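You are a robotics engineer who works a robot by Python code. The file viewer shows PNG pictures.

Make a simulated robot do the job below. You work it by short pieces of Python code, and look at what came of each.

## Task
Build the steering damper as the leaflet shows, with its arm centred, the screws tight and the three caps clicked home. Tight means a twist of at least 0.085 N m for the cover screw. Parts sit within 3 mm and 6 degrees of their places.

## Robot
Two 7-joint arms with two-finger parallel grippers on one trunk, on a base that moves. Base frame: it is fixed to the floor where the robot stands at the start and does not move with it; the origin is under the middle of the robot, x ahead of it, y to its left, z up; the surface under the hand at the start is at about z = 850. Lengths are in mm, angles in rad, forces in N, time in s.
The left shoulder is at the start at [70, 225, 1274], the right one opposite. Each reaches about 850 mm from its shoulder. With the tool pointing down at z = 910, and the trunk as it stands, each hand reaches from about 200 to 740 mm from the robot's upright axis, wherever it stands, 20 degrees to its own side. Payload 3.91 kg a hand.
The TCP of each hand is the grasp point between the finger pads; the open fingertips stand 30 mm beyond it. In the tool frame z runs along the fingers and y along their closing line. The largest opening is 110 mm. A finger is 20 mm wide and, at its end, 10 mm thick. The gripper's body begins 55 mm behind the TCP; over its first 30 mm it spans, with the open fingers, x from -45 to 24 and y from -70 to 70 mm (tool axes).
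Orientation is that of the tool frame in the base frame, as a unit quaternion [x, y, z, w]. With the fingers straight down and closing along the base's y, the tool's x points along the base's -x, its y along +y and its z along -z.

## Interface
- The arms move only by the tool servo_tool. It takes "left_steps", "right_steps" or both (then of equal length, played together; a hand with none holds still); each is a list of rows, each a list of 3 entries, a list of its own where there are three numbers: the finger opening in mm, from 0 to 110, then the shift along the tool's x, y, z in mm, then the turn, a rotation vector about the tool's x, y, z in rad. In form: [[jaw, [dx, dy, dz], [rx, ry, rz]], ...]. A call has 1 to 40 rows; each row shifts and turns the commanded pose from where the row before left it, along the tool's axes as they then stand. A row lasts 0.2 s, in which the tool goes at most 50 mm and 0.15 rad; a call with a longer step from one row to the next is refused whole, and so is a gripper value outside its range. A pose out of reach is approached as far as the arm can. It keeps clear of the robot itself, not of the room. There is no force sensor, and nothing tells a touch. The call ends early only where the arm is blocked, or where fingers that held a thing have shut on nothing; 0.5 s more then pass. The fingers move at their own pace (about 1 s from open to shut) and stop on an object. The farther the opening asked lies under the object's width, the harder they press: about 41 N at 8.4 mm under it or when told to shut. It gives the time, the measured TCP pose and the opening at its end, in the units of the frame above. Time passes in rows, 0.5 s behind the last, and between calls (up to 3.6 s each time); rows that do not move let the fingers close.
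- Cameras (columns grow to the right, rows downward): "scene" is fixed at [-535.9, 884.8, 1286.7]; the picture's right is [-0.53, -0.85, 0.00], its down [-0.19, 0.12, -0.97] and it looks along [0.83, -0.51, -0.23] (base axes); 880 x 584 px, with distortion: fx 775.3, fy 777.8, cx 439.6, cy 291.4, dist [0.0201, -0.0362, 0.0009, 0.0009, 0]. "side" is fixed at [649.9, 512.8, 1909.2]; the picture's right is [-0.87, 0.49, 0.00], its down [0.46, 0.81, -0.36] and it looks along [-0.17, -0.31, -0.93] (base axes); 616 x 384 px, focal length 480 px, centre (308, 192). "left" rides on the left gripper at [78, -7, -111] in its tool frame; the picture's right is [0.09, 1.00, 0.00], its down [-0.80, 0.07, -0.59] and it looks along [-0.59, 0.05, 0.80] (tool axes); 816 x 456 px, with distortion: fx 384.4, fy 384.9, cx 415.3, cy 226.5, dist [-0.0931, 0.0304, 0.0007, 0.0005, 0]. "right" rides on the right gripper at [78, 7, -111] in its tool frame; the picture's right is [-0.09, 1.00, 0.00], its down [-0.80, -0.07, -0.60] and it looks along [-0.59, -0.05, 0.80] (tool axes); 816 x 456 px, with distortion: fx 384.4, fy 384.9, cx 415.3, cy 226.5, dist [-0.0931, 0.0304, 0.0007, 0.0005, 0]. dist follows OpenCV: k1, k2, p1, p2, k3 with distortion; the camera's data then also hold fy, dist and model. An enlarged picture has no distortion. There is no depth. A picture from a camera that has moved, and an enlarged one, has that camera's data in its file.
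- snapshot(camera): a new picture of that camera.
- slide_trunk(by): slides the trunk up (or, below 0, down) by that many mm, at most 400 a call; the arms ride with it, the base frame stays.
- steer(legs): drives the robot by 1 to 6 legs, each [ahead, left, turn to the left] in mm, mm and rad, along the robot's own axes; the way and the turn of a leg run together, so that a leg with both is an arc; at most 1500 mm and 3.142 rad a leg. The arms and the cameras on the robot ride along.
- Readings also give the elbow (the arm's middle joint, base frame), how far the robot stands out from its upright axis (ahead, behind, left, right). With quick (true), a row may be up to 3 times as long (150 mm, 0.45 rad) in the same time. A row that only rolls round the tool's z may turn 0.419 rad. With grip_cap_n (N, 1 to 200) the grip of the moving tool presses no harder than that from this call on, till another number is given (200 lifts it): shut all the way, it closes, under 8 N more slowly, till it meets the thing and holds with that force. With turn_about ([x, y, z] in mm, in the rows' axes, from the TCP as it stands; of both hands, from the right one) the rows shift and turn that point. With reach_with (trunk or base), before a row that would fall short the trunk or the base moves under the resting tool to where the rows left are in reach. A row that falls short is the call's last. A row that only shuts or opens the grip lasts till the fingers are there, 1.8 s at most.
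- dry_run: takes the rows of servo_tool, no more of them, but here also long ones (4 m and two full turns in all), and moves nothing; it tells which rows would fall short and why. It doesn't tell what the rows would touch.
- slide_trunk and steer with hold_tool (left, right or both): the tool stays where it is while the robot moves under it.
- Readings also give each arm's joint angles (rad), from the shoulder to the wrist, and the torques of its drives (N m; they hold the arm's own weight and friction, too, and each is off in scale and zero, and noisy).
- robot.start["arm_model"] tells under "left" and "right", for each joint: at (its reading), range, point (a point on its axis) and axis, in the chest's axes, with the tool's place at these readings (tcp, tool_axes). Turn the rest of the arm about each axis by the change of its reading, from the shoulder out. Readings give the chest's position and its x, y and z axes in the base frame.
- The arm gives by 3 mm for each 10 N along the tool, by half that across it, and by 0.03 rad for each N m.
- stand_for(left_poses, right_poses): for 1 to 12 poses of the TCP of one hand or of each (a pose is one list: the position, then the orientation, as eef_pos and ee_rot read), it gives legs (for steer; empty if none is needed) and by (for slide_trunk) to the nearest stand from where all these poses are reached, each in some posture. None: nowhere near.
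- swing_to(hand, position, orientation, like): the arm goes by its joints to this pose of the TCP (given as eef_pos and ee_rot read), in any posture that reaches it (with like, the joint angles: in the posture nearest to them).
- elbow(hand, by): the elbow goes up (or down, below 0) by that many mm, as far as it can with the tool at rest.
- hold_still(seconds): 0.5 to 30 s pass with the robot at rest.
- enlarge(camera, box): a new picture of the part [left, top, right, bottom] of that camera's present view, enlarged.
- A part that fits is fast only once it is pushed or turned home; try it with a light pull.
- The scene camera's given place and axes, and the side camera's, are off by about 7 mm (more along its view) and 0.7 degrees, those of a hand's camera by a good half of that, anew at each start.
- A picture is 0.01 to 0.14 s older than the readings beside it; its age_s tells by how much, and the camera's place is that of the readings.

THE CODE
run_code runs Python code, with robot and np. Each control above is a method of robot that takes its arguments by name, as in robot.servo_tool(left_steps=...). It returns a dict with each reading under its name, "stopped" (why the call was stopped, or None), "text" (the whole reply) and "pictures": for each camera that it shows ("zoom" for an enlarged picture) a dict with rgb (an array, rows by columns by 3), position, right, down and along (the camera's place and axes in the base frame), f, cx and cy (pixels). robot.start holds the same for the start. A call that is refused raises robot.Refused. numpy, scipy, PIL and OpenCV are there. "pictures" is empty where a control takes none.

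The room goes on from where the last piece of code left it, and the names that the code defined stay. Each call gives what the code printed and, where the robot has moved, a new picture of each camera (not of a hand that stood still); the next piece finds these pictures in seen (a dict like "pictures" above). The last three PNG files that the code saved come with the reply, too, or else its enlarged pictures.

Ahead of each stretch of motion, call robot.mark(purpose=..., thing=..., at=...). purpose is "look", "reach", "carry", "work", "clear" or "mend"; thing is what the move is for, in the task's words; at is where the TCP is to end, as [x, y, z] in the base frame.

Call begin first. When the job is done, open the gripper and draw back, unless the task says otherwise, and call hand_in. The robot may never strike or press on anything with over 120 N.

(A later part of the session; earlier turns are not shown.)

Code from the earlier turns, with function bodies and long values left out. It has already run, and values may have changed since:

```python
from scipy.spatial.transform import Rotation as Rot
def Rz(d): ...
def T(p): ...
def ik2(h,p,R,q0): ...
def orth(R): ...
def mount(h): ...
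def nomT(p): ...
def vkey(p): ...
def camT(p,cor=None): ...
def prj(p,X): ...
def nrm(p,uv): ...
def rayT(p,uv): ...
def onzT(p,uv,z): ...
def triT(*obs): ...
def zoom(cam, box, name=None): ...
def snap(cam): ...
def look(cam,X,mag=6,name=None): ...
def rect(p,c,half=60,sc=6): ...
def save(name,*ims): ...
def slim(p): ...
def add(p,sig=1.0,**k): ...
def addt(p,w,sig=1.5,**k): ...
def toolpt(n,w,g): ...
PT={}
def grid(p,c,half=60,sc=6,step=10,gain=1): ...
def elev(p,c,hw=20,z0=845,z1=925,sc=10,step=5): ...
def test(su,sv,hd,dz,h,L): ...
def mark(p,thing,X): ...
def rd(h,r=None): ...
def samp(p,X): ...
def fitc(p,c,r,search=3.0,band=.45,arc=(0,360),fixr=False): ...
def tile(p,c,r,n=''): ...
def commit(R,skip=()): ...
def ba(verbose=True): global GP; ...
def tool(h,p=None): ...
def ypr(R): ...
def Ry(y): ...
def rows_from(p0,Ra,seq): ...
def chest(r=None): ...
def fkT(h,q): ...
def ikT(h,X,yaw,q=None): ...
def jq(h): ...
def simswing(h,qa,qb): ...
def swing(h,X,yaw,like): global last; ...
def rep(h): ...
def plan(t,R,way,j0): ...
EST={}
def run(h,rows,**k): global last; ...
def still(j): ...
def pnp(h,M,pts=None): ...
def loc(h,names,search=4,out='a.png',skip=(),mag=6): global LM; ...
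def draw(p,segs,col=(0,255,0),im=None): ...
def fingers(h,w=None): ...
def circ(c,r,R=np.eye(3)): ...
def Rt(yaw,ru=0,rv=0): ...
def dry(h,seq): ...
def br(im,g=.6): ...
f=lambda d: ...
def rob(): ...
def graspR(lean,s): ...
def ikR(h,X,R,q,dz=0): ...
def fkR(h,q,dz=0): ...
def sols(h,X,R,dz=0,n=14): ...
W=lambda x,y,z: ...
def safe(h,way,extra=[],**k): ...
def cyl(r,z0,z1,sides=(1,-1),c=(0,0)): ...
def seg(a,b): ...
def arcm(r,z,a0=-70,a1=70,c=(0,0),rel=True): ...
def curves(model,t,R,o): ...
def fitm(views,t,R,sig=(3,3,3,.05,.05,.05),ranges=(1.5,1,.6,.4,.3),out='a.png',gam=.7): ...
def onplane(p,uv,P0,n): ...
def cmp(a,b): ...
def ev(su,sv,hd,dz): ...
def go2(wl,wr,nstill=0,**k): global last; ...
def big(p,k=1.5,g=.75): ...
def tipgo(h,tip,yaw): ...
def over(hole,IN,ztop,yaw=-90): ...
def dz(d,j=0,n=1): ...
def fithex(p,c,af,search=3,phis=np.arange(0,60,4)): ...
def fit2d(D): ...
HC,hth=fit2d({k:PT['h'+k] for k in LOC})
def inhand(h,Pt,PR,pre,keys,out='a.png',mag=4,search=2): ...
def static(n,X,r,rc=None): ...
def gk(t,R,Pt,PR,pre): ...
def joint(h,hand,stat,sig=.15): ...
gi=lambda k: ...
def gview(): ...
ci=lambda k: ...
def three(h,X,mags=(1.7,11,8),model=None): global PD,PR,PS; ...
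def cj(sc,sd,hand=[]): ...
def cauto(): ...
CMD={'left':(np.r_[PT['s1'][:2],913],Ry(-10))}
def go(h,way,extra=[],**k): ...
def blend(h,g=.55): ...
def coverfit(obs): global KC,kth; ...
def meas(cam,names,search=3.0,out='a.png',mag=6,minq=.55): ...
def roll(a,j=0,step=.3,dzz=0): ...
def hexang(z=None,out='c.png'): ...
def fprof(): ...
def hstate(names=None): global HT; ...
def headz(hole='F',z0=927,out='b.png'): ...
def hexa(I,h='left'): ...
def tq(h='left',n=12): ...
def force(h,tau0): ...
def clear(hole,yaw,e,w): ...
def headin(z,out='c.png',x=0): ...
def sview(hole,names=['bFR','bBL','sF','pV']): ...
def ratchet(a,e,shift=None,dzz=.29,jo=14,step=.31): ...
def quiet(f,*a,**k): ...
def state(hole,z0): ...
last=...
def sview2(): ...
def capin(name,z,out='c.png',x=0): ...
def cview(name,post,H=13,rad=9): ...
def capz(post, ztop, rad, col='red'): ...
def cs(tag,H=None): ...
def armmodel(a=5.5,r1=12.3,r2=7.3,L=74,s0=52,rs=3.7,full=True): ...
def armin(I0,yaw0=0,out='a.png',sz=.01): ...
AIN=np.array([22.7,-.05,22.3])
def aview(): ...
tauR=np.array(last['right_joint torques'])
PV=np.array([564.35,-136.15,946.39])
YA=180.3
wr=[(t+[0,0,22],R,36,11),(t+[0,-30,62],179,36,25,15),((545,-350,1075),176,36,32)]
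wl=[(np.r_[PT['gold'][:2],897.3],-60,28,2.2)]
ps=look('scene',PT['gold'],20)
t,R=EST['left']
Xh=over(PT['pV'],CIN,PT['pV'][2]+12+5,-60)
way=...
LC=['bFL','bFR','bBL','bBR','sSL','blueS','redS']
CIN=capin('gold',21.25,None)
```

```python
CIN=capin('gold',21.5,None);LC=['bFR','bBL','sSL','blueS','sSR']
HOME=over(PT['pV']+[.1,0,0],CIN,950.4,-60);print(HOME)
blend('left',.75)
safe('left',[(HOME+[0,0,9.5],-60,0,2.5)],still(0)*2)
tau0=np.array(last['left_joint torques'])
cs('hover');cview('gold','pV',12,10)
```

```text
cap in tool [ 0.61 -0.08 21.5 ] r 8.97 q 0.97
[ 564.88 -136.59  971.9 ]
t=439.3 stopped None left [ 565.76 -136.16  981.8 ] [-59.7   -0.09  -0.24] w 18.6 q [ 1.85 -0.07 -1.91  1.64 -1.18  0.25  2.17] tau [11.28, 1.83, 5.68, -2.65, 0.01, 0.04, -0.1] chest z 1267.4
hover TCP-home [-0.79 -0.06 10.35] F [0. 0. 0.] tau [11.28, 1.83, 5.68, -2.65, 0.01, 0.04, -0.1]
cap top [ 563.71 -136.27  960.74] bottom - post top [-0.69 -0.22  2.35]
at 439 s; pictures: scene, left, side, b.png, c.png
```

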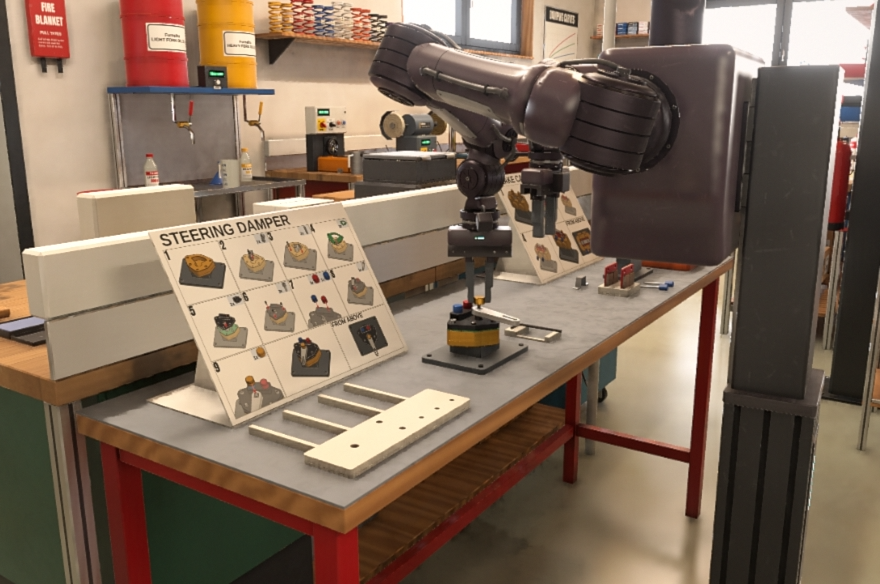

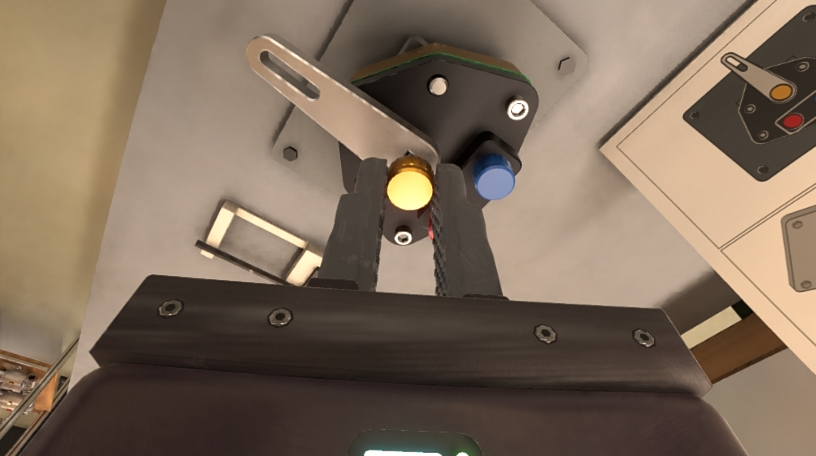

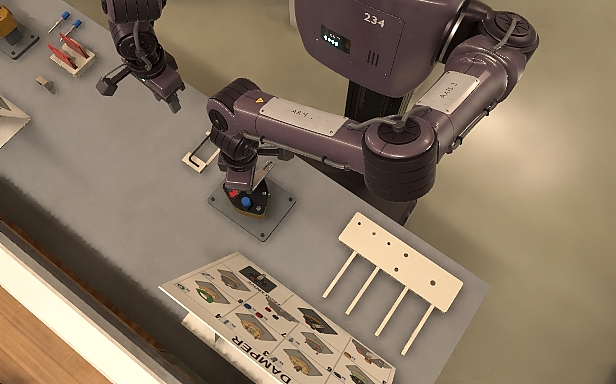

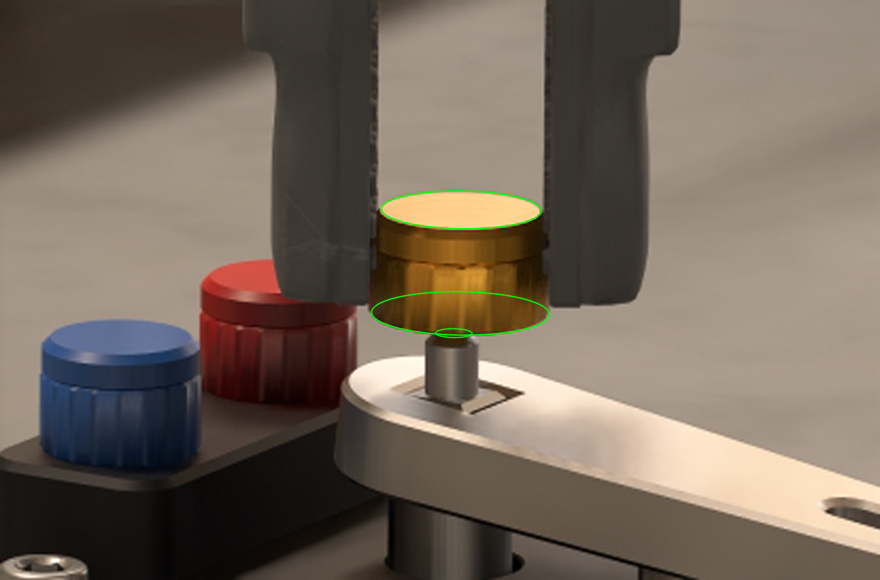

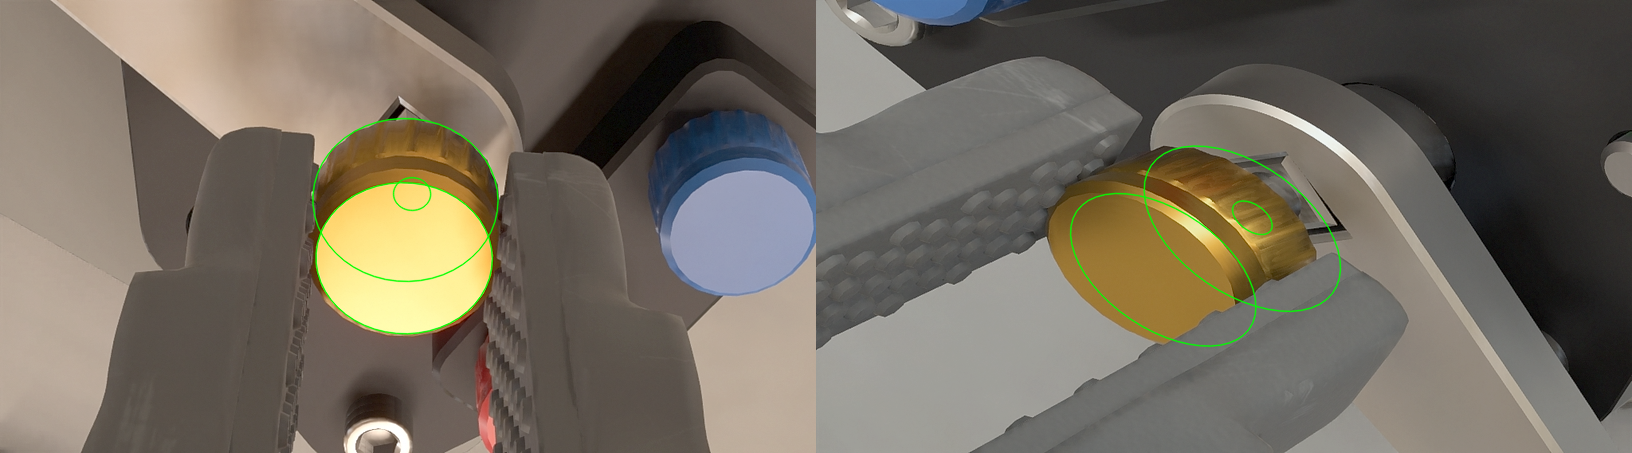

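```python
def gview2():
    I=quiet(capin,'gold',21.5,None);print('   cap in tool',I,'scene top',capz('pV',950.4,9))
    ps=big(look('scene',PT['pV']+[-25,0,-5],11),1.5,.6);save('b.png',draw(ps,curves(armmodel()[5:],np.r_[HC[:2],938.4],Rz(180),camT(ps)[0])))
    ps=big(look('scene',PT['pV']+[0,0,-6],24),1.3,.55);save('a.png',ps['rgb'])
    pr=big(look('right',PT['pV']+[0,0,-4],6),1.3,.7);save('c.png',pr['rgb'])
blend('left',.65)
quiet(safe,'left',[(HOME+[0,0,7.5],-60,0,1.3),(HOME+[0,0,0],-60,0,2.5)],still(0));cs('cmd 0');gview2()
```

```text
cmd 0 TCP-home [ 0.44 -0.04  2.33] F [ 2.5  -1.52 -6.1 ] tau [10.15, 1.25, 4.29, -3.42, 0.06, -0.29, -0.09]
   cap in tool [ 0.61 -0.09 21.5 ] scene top 952.7370580427073
at 441 s; pictures: scene, left, side, b.png, a.png, c.png
```

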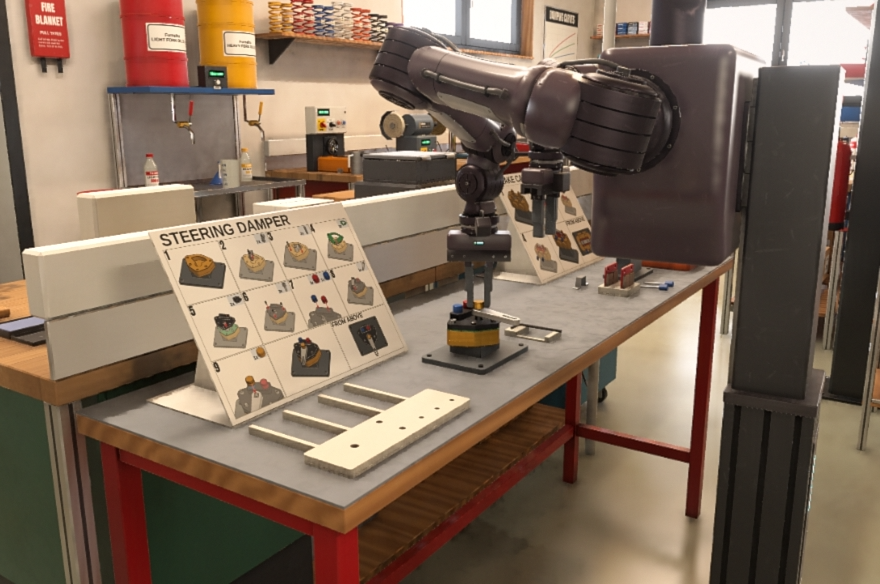

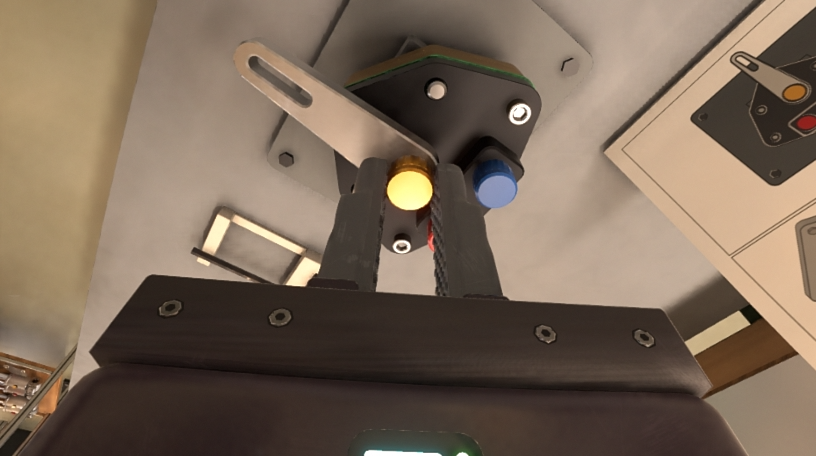

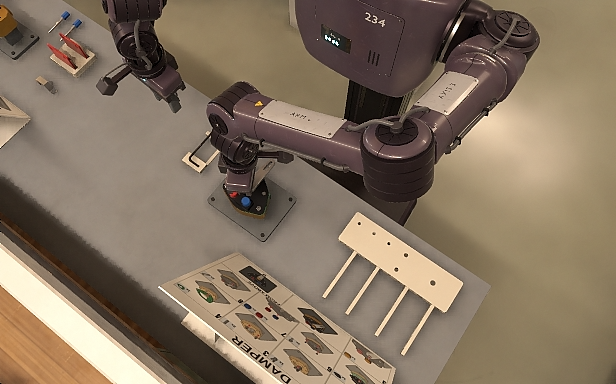

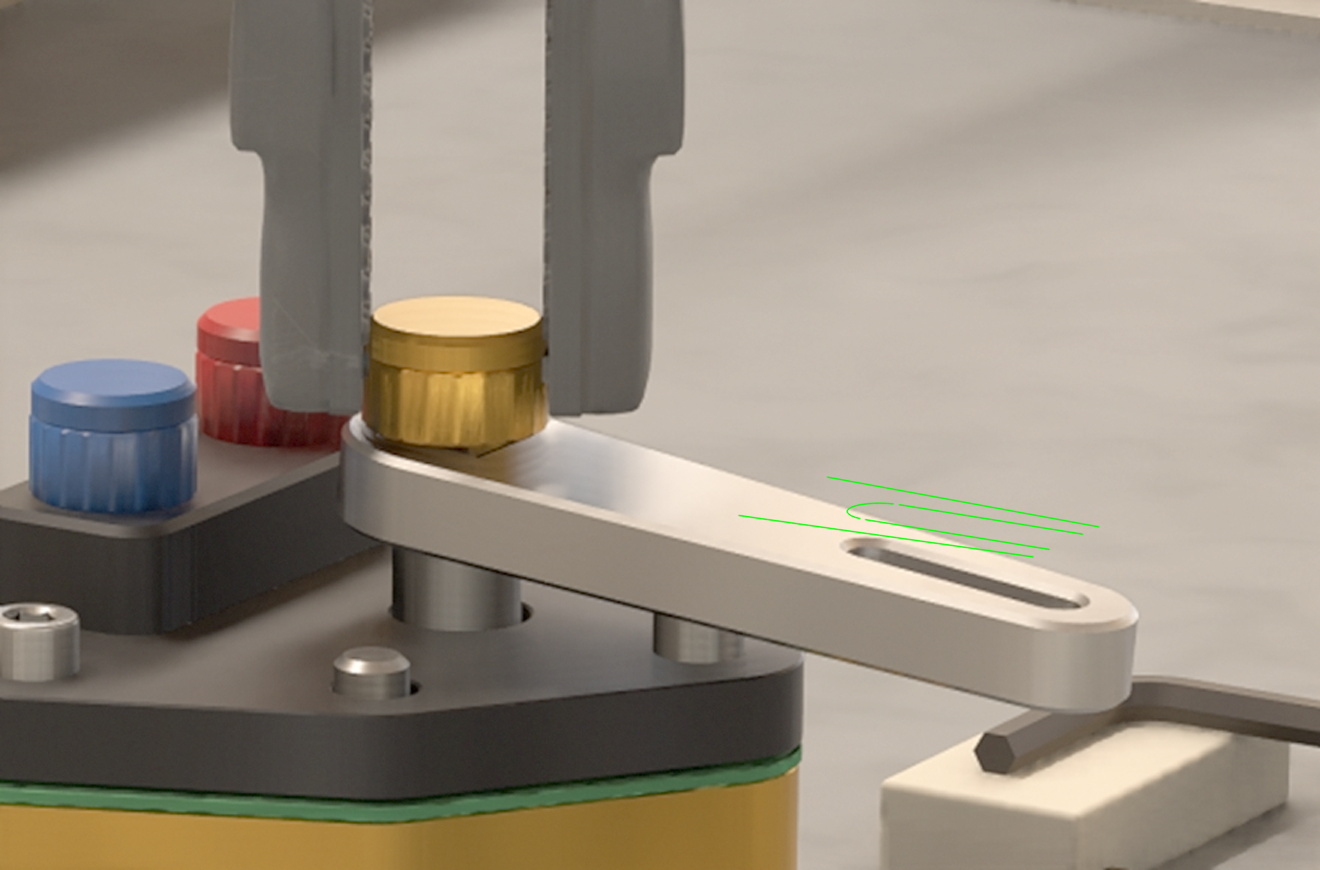

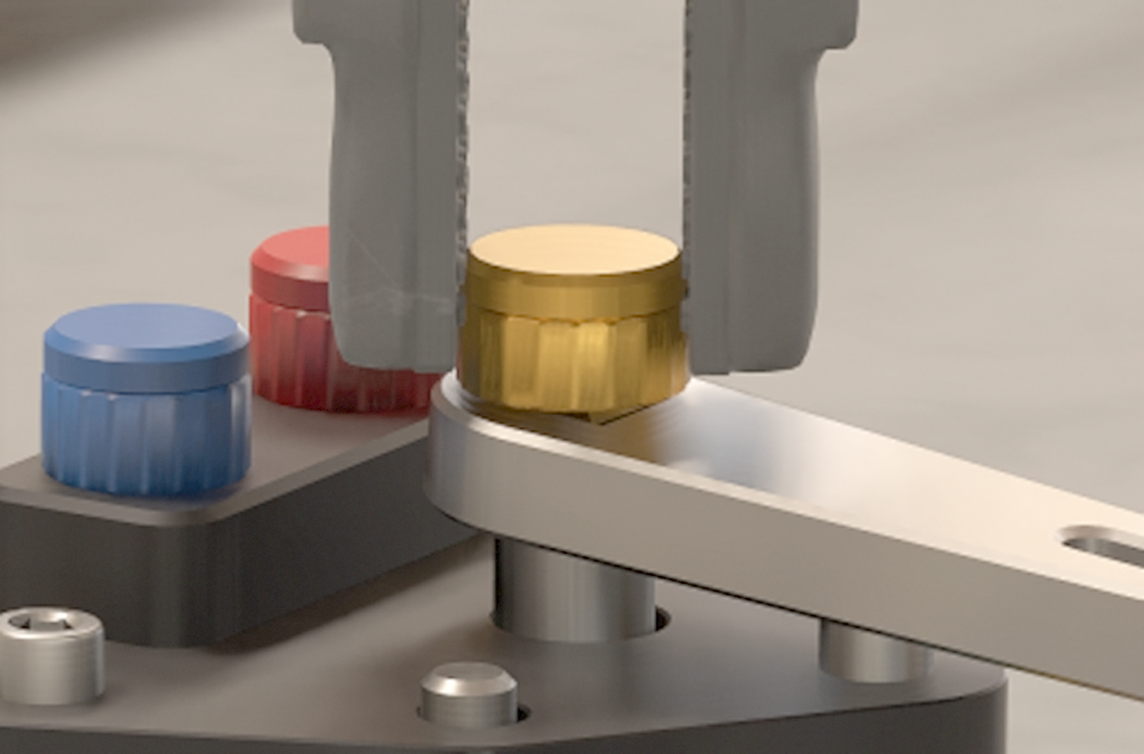

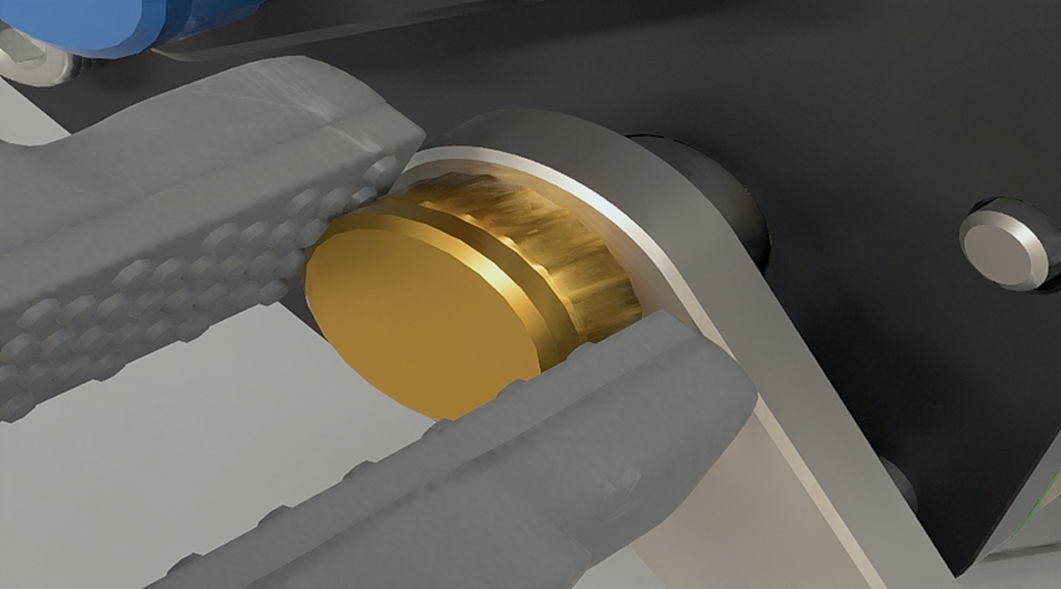

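```python
mark('work','gold cap',HOME);c=0
for k in range(3):
    quiet(run,'left',dz(2.8,0,1));c-=2.8;cs('cmd %.1f'%c);print('   ',capz('pV',950.4,9))
gview2()
```

```text
cmd -2.8 TCP-home [ 0.49 -0.1   2.1 ] F [  2.45  -1.93 -11.31] tau [8.54, 0.77, 2.96, -2.83, 0.34, -0.38, -0.08]
    952.5159187846486
cmd -5.6 TCP-home [0.01 0.13 1.28] F [  1.81  -2.57 -14.94] tau [7.28, 0.16, 2.18, -2.19, 0.64, -0.38, 0.03]
    951.5812400547233
cmd -8.4 TCP-home [0.04 0.16 1.28] F [  4.27  -3.08 -20.52] tau [5.95, 0.49, 0.81, -2.85, 0.69, -0.58, -0.07]
    951.5670480142126
   cap in tool [ 0.61 -0.09 21.5 ] scene top 951.5680337017666
at 442 s; pictures: scene, side, b.png, a.png, c.png
```

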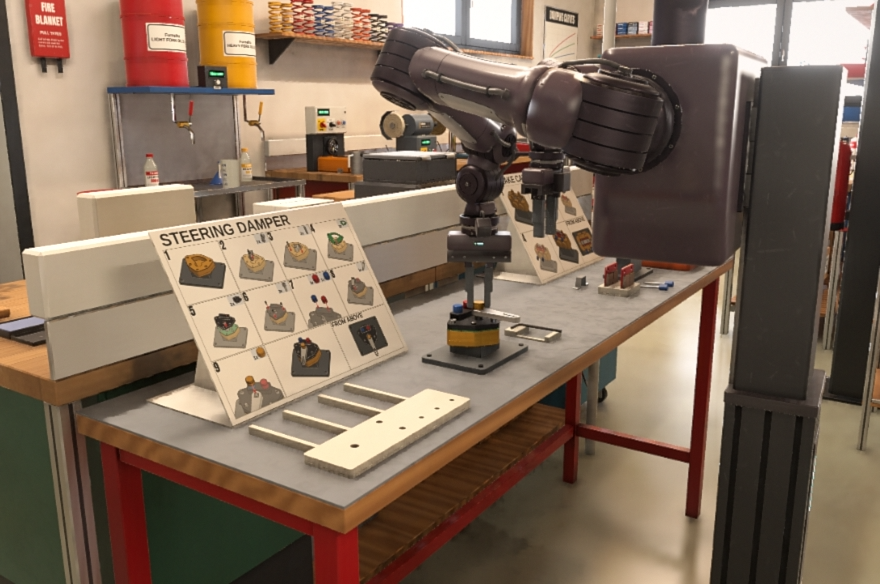

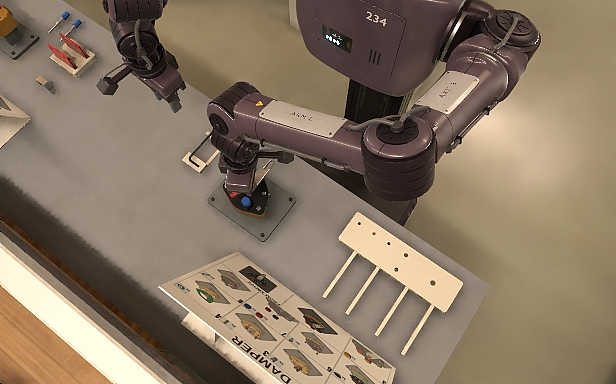

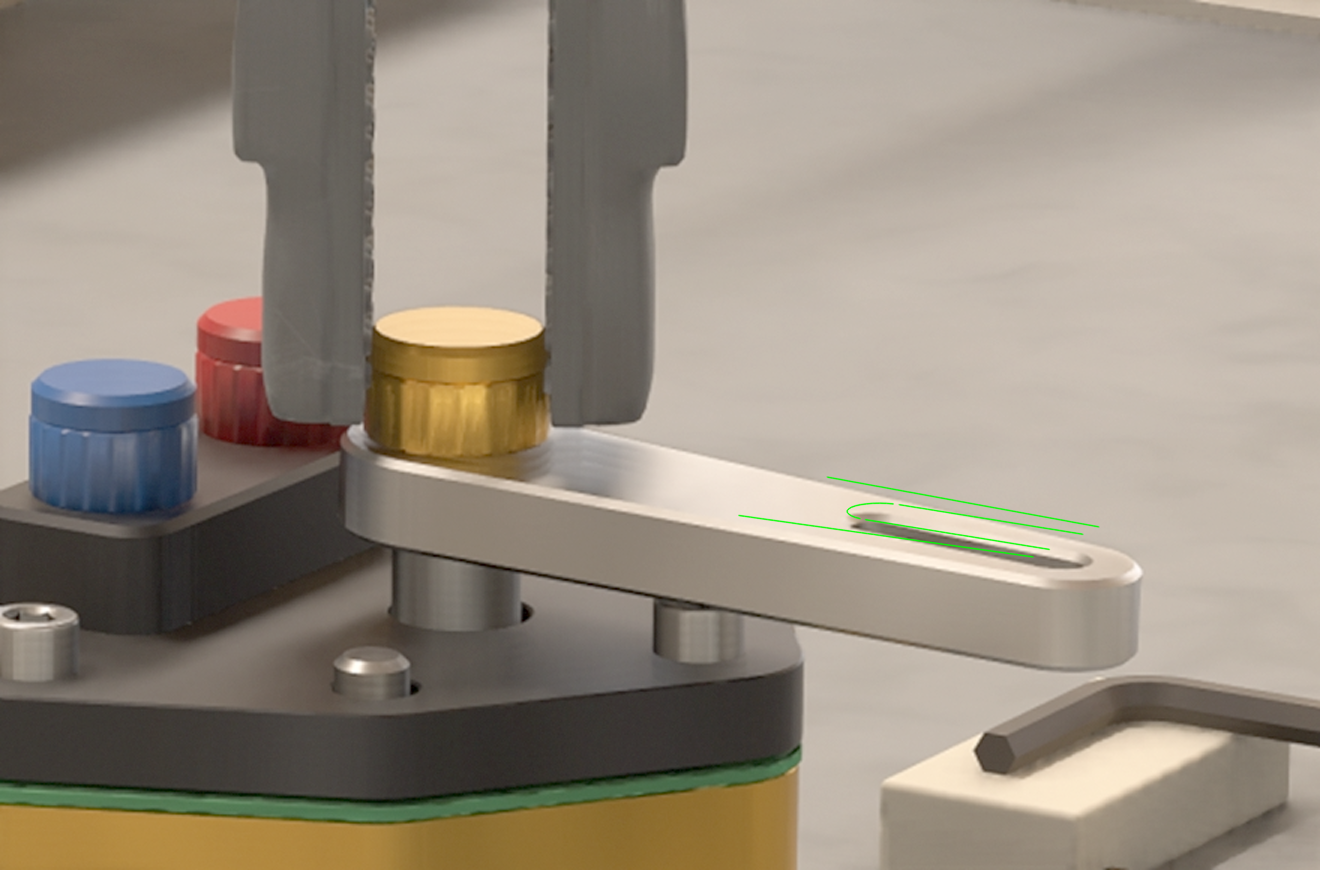

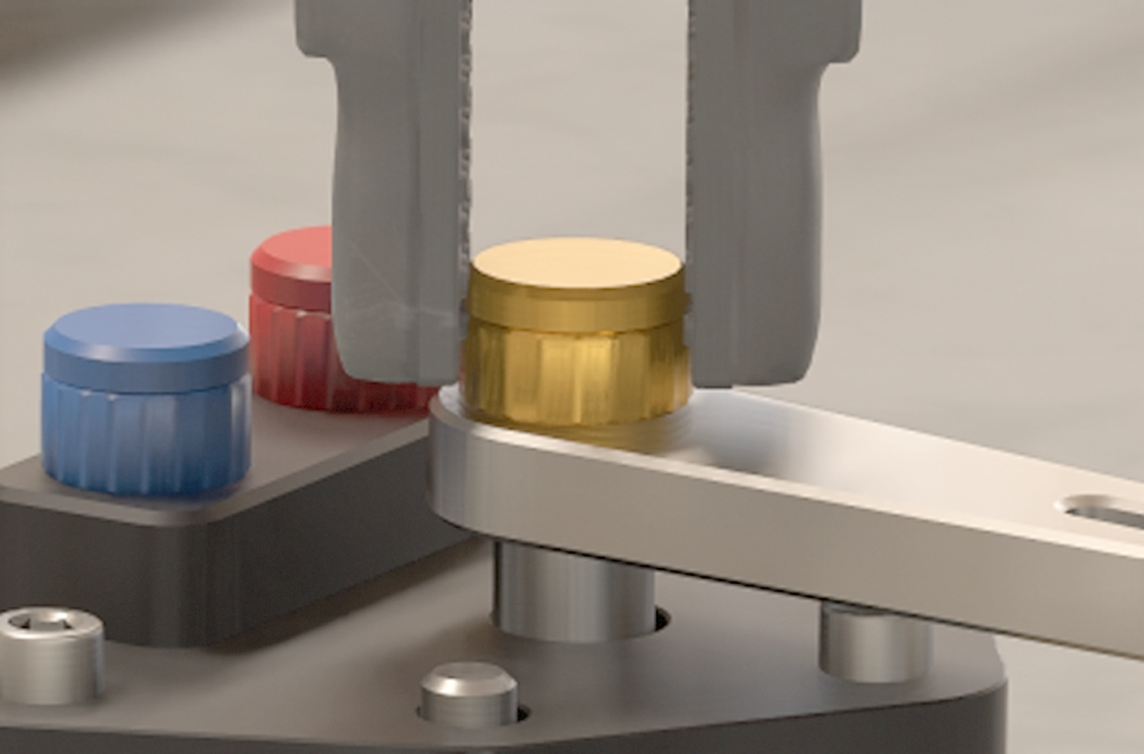

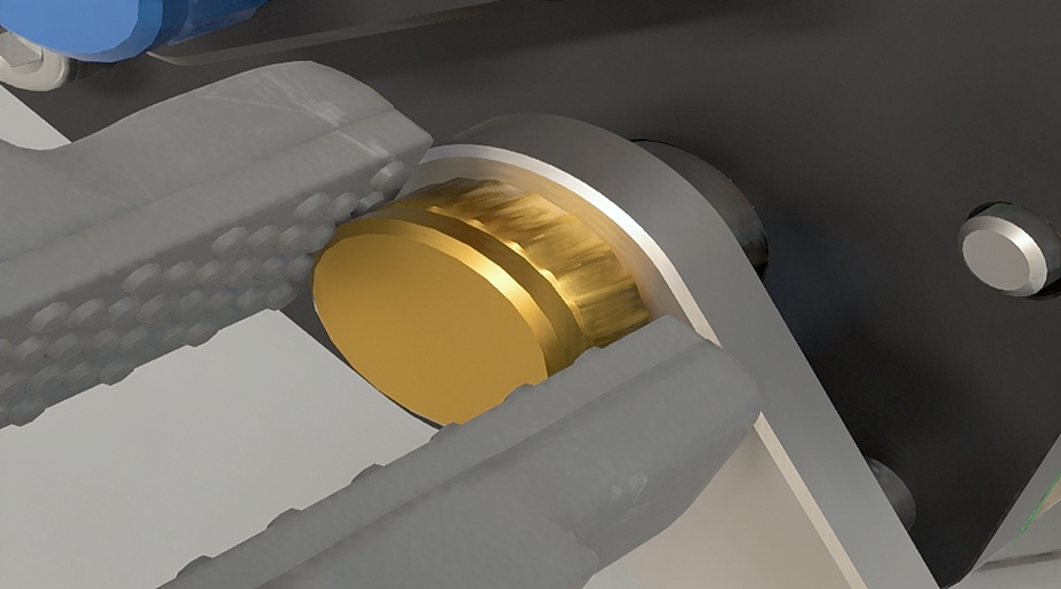

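```python
mark('clear','gold cap',HOME+[0,0,30])
quiet(run,'left',dz(-7.5,0,3)+still(29));cs('open');print(capz('pV',950.4,9))
ps=big(look('scene',PT['pV']+[-25,0,-5],11),1.5,.6);save('b.png',draw(ps,curves(armmodel()[5:],np.r_[HC[:2],938.9],Rz(180),camT(ps)[0])))
ps=big(look('scene',PT['pV']+[0,0,-6],24),1.3,.55);save('a.png',ps['rgb'])
```

```text
open TCP-home [ 0.22  0.86 -0.43] F [-0.59  0.24 -0.24] tau [11.37, 1.26, 5.34, -2.31, -0.11, -0.07, 0.0]
951.57862306288
at 443 s; pictures: scene, left, side, b.png, a.png
```

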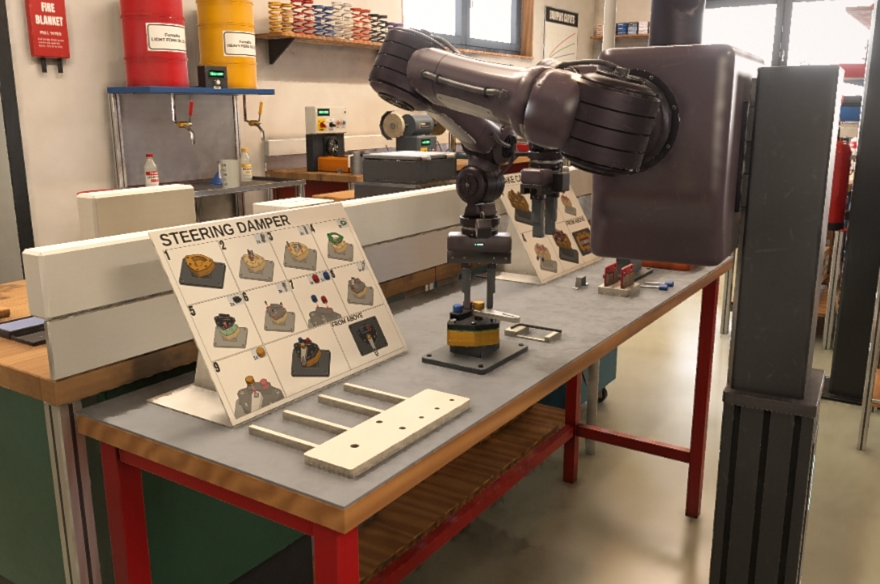

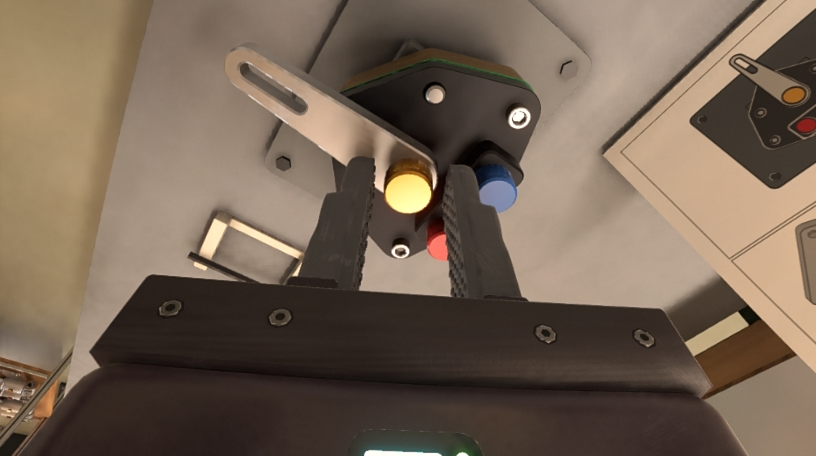

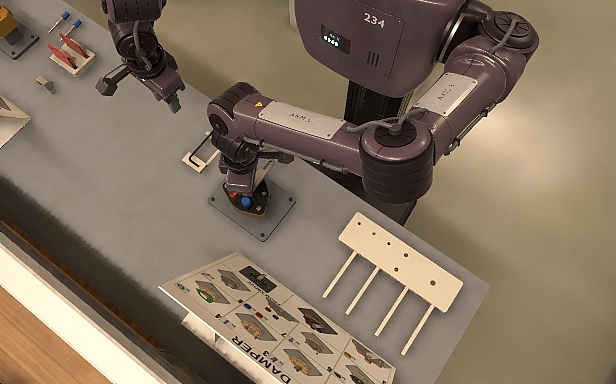

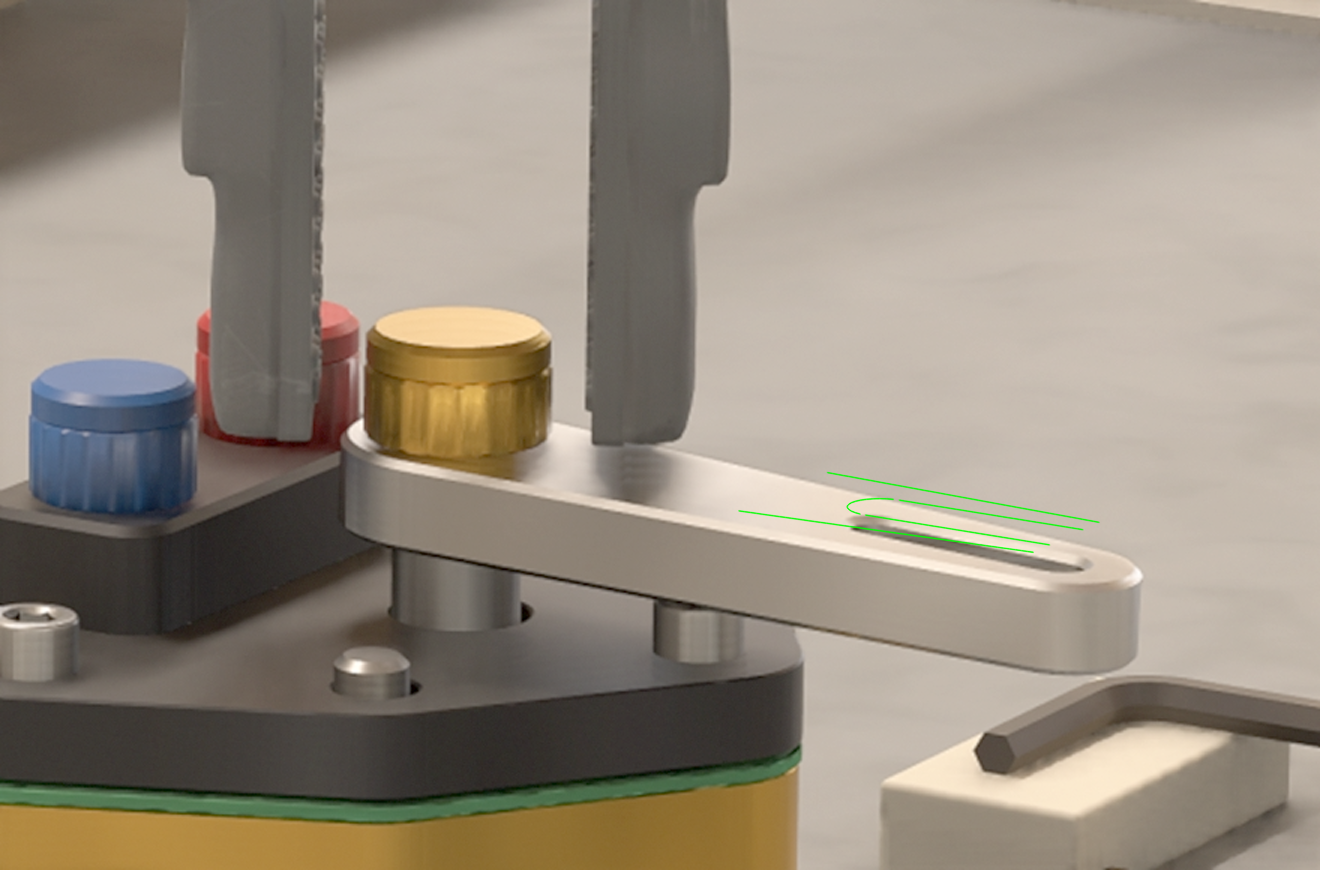

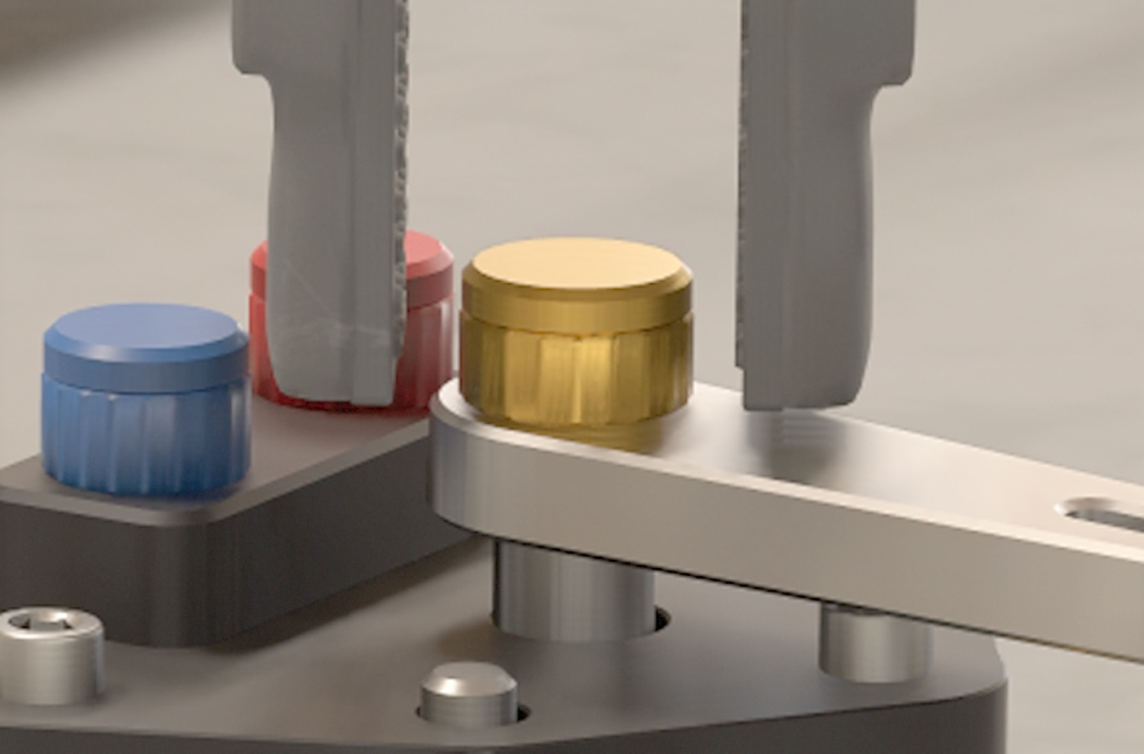

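```python
t,R=EST['left'];CMD['left']=EST['left']
mark('clear','gold cap',(545,-20,1040))
safe('left',[(t+[0,0,22],R,29,11),(t+[-3,18,50],-60,45,22,12),((545,-20,1040),-60,45,28)],still(45)*2)
print('cap tops: gold',capz('pV',950.4,9),'red',capz('kR',944.7,8),'blue',capz('kB',944.7,8))
quiet(loc,'right',['bFR','bBL','sSR','redS'],search=4,mag=6,out=None)
Xa=np.r_[HC[:2],938.9]
ps=big(look('scene',Xa+[-25,0,0],11),1.2,1);pd=big(look('side',Xa+[-20,0,0],6),1.6,1);pr=big(look('right',Xa+[-40,0,0],3),1.2,1)
mm=armmodel()[5:]+[('arc',3.7,0,-80,80,(74,0),False),('arc',7.3,0,-80,80,(74,0),False)]+[seg((16,s*11.2,0),(40,s*9.6,0)) for s in(1,-1)]
Ra0=Rz(180)@Rot.from_euler('y',2.3,degrees=True).as_matrix()
ta,Ra=fitm([(ps,mm),(pd,mm),(pr,mm)],Xa+[0,0,.3],Ra0,sig=(1,1,1,.02,.03,.03),ranges=(.8,.6,.4,.3),out=None)
d=Ra[:,0];print('arm hub',ta-Xa,'yaw off centre %.2f'%((np.degrees(np.arctan2(-d[1],-d[0])))-hth),'droop %.2f'%np.degrees(-np.arcsin(d[2])))
for n,p in zip('abc',(ps,pd,pr)): save(n+'.png',draw(p,curves(mm,ta,Ra,camT(p)[0]),im=np.ascontiguousarray(br(p['rgb'],.7))))
```

```text
t=445.4 stopped None left [ 547.41  -20.37 1040.  ] [-59.81   0.15  -0.17] w 44.6 q [ 2.04  0.33 -1.92  2.03 -1.21  0.31  2.13] tau [10.47, 0.97, 4.8, -3.3, -0.06, 0.06, -0.05] chest z 1268.6
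cap tops: gold 951.5756932362638 red 944.9214780254117 blue 944.6331320868966
fit: d [-0.65 -0.93 -0.33] [ 0.55  0.36 -1.62] inl 0.77 med 0.077
arm hub [-0.65 -0.93 -0.03] yaw off centre -1.74 droop 1.93
at 445 s; pictures: scene, left, side, a.png, b.png, c.png
```

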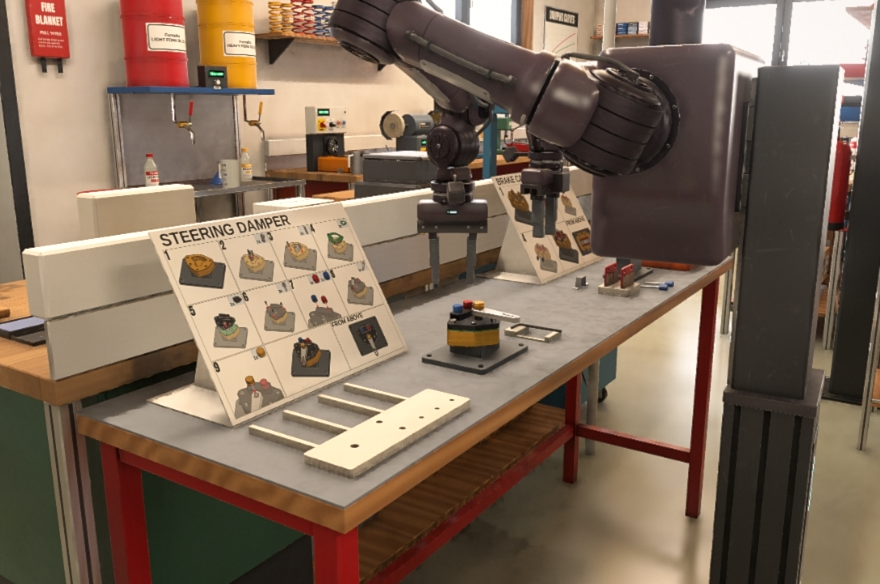

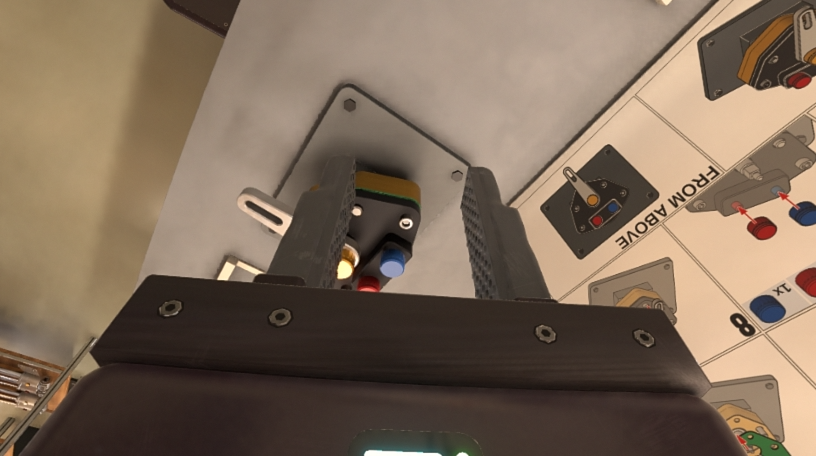

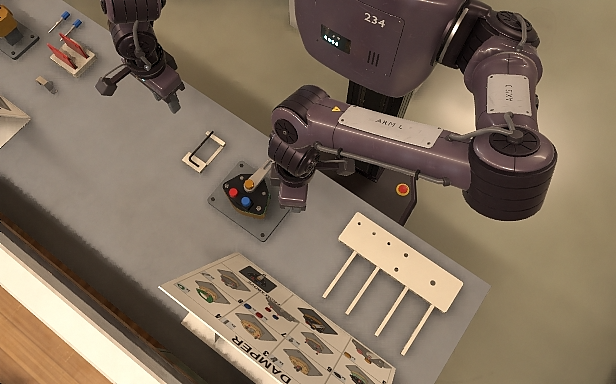

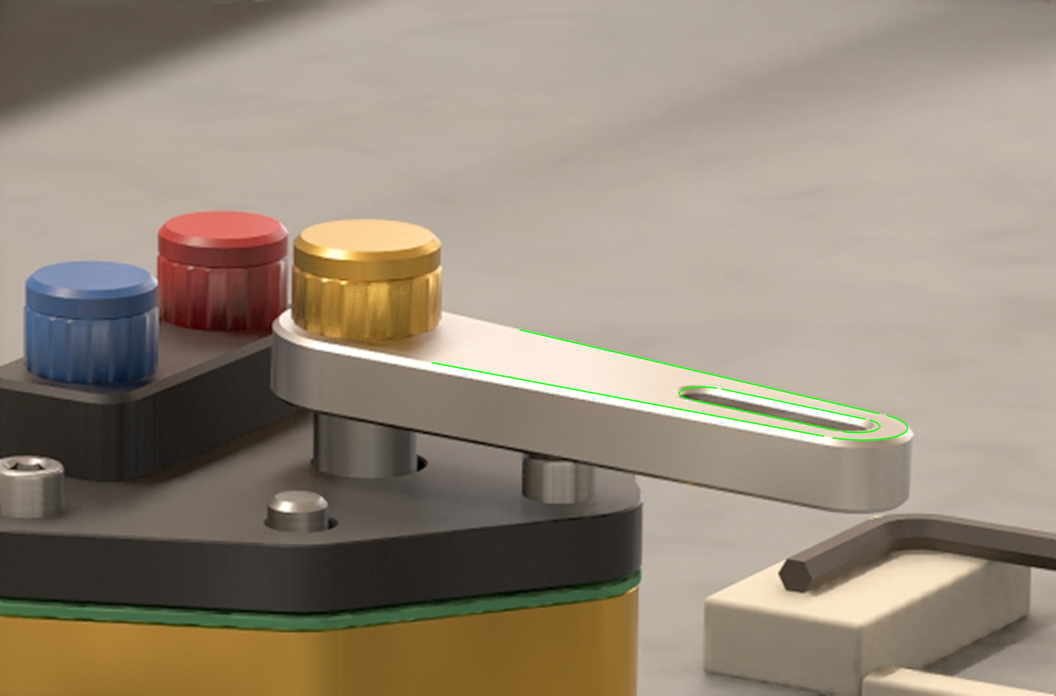

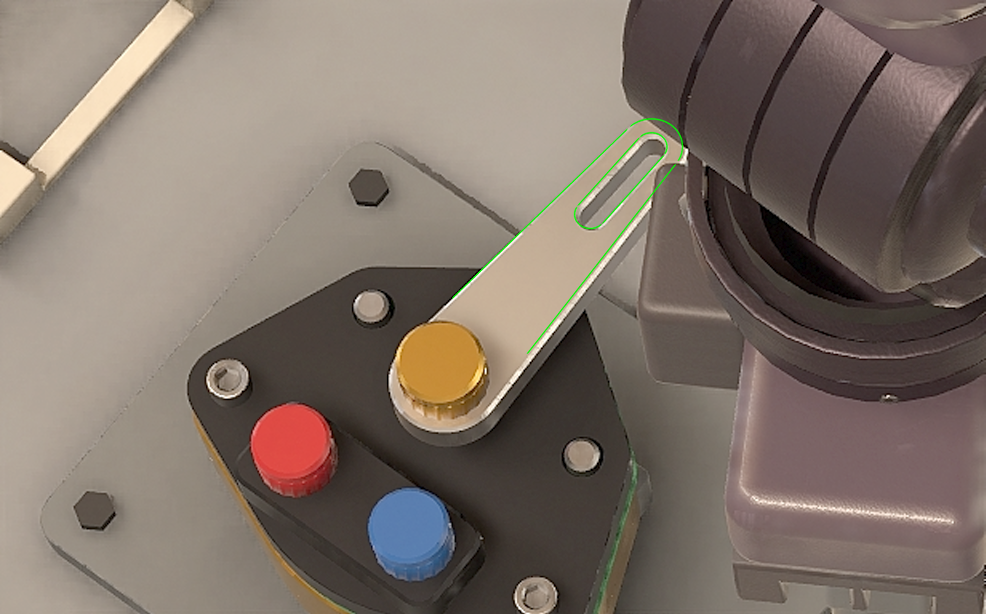

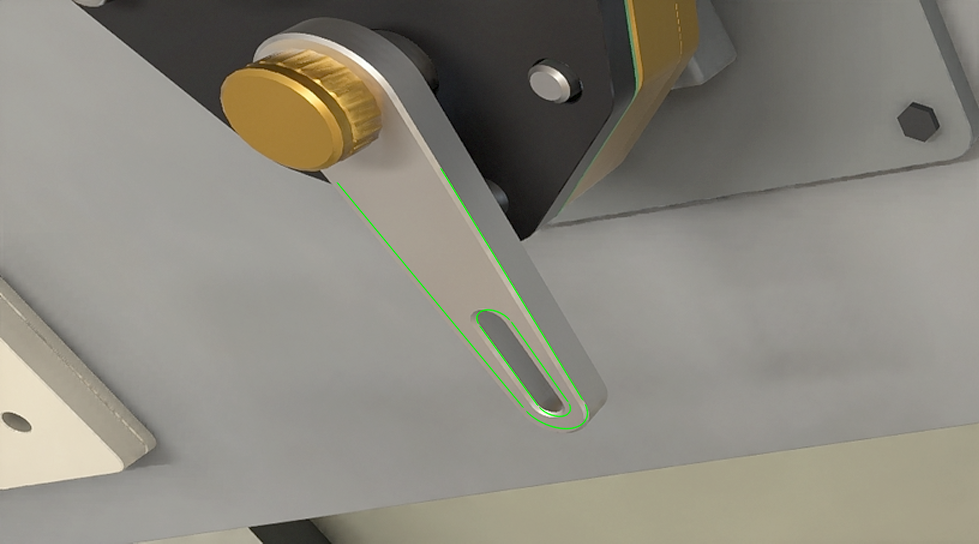

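```python
last=robot.hold_still(seconds=4)
print('cap tops: gold',capz('pV',950.4,9),'red',capz('kR',944.7,8),'blue',capz('kB',944.7,8));rep('left');rep('right')
ps=big(look('scene',Xa+[-10,0,-25],6),1.3,.75);save('a.png',draw(ps,curves(mm,ta,Ra,camT(ps)[0])))
```

```text
cap tops: gold 951.572188100827 red 944.9183984521618 blue 944.6313038902435
t=449.4 stopped None left [ 547.26  -19.75 1040.  ] [-59.7    0.23  -0.25] w 44.6 q [ 2.04  0.33 -1.92  2.03 -1.21  0.31  2.13] tau [10.67, 0.7, 5.15, -3.5, 0.01, 0.02, -0.03] chest z 1268.5
t=449.4 stopped None right [ 546.58 -350.4  1070.8 ] [176.08   0.14  -0.08] w 35.7 q [ 2.58  1.22 -2.42  2.3  -1.46  0.3  -0.47] tau [8.36, -7.11, 7.23, -2.43, 0.03, -0.01, 0.02] chest z 1268.5
at 449 s; pictures: scene, side, a.png
```

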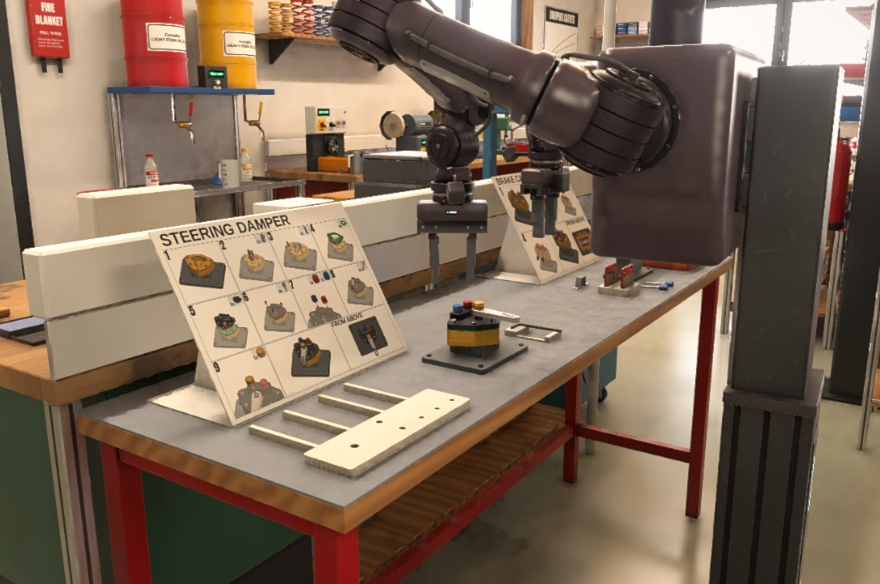

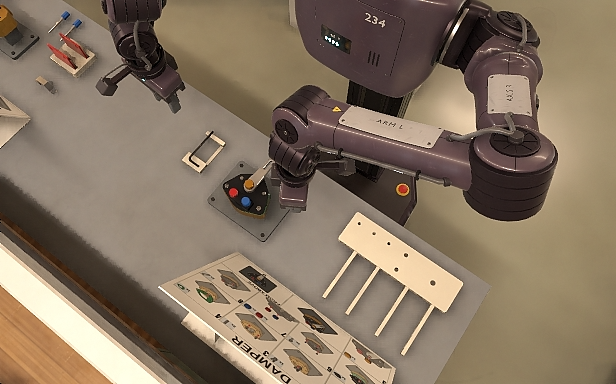

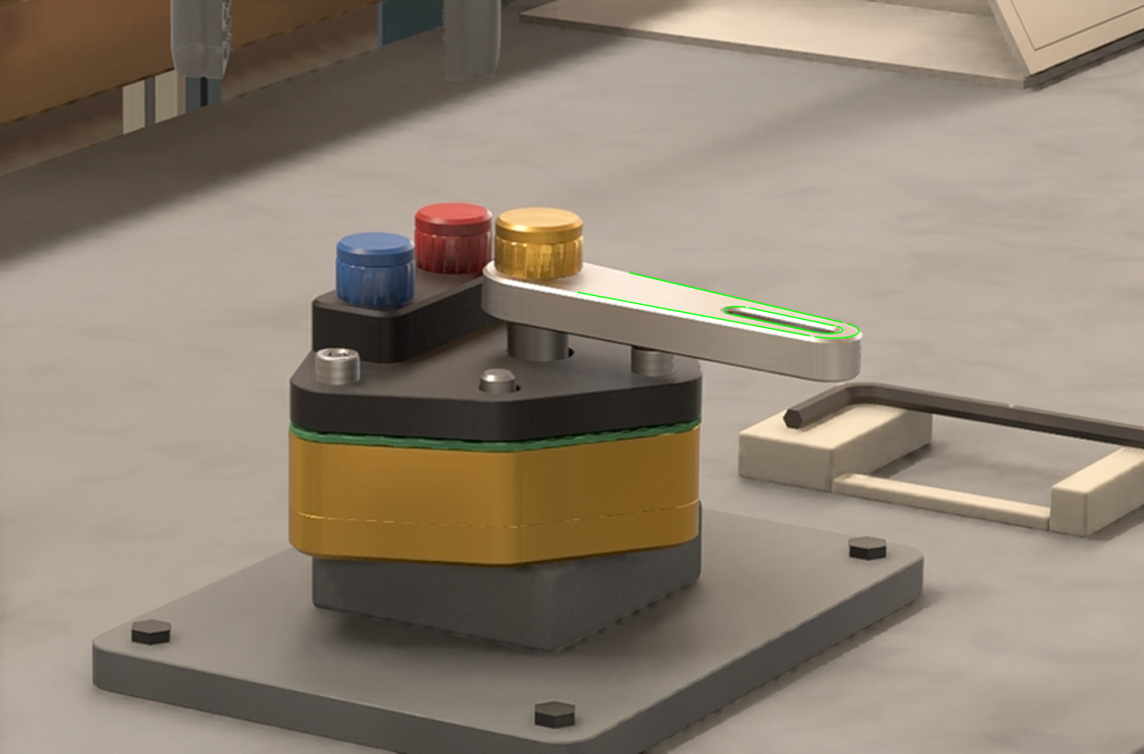

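Request:
hand_in()

```text
Handed in.
```

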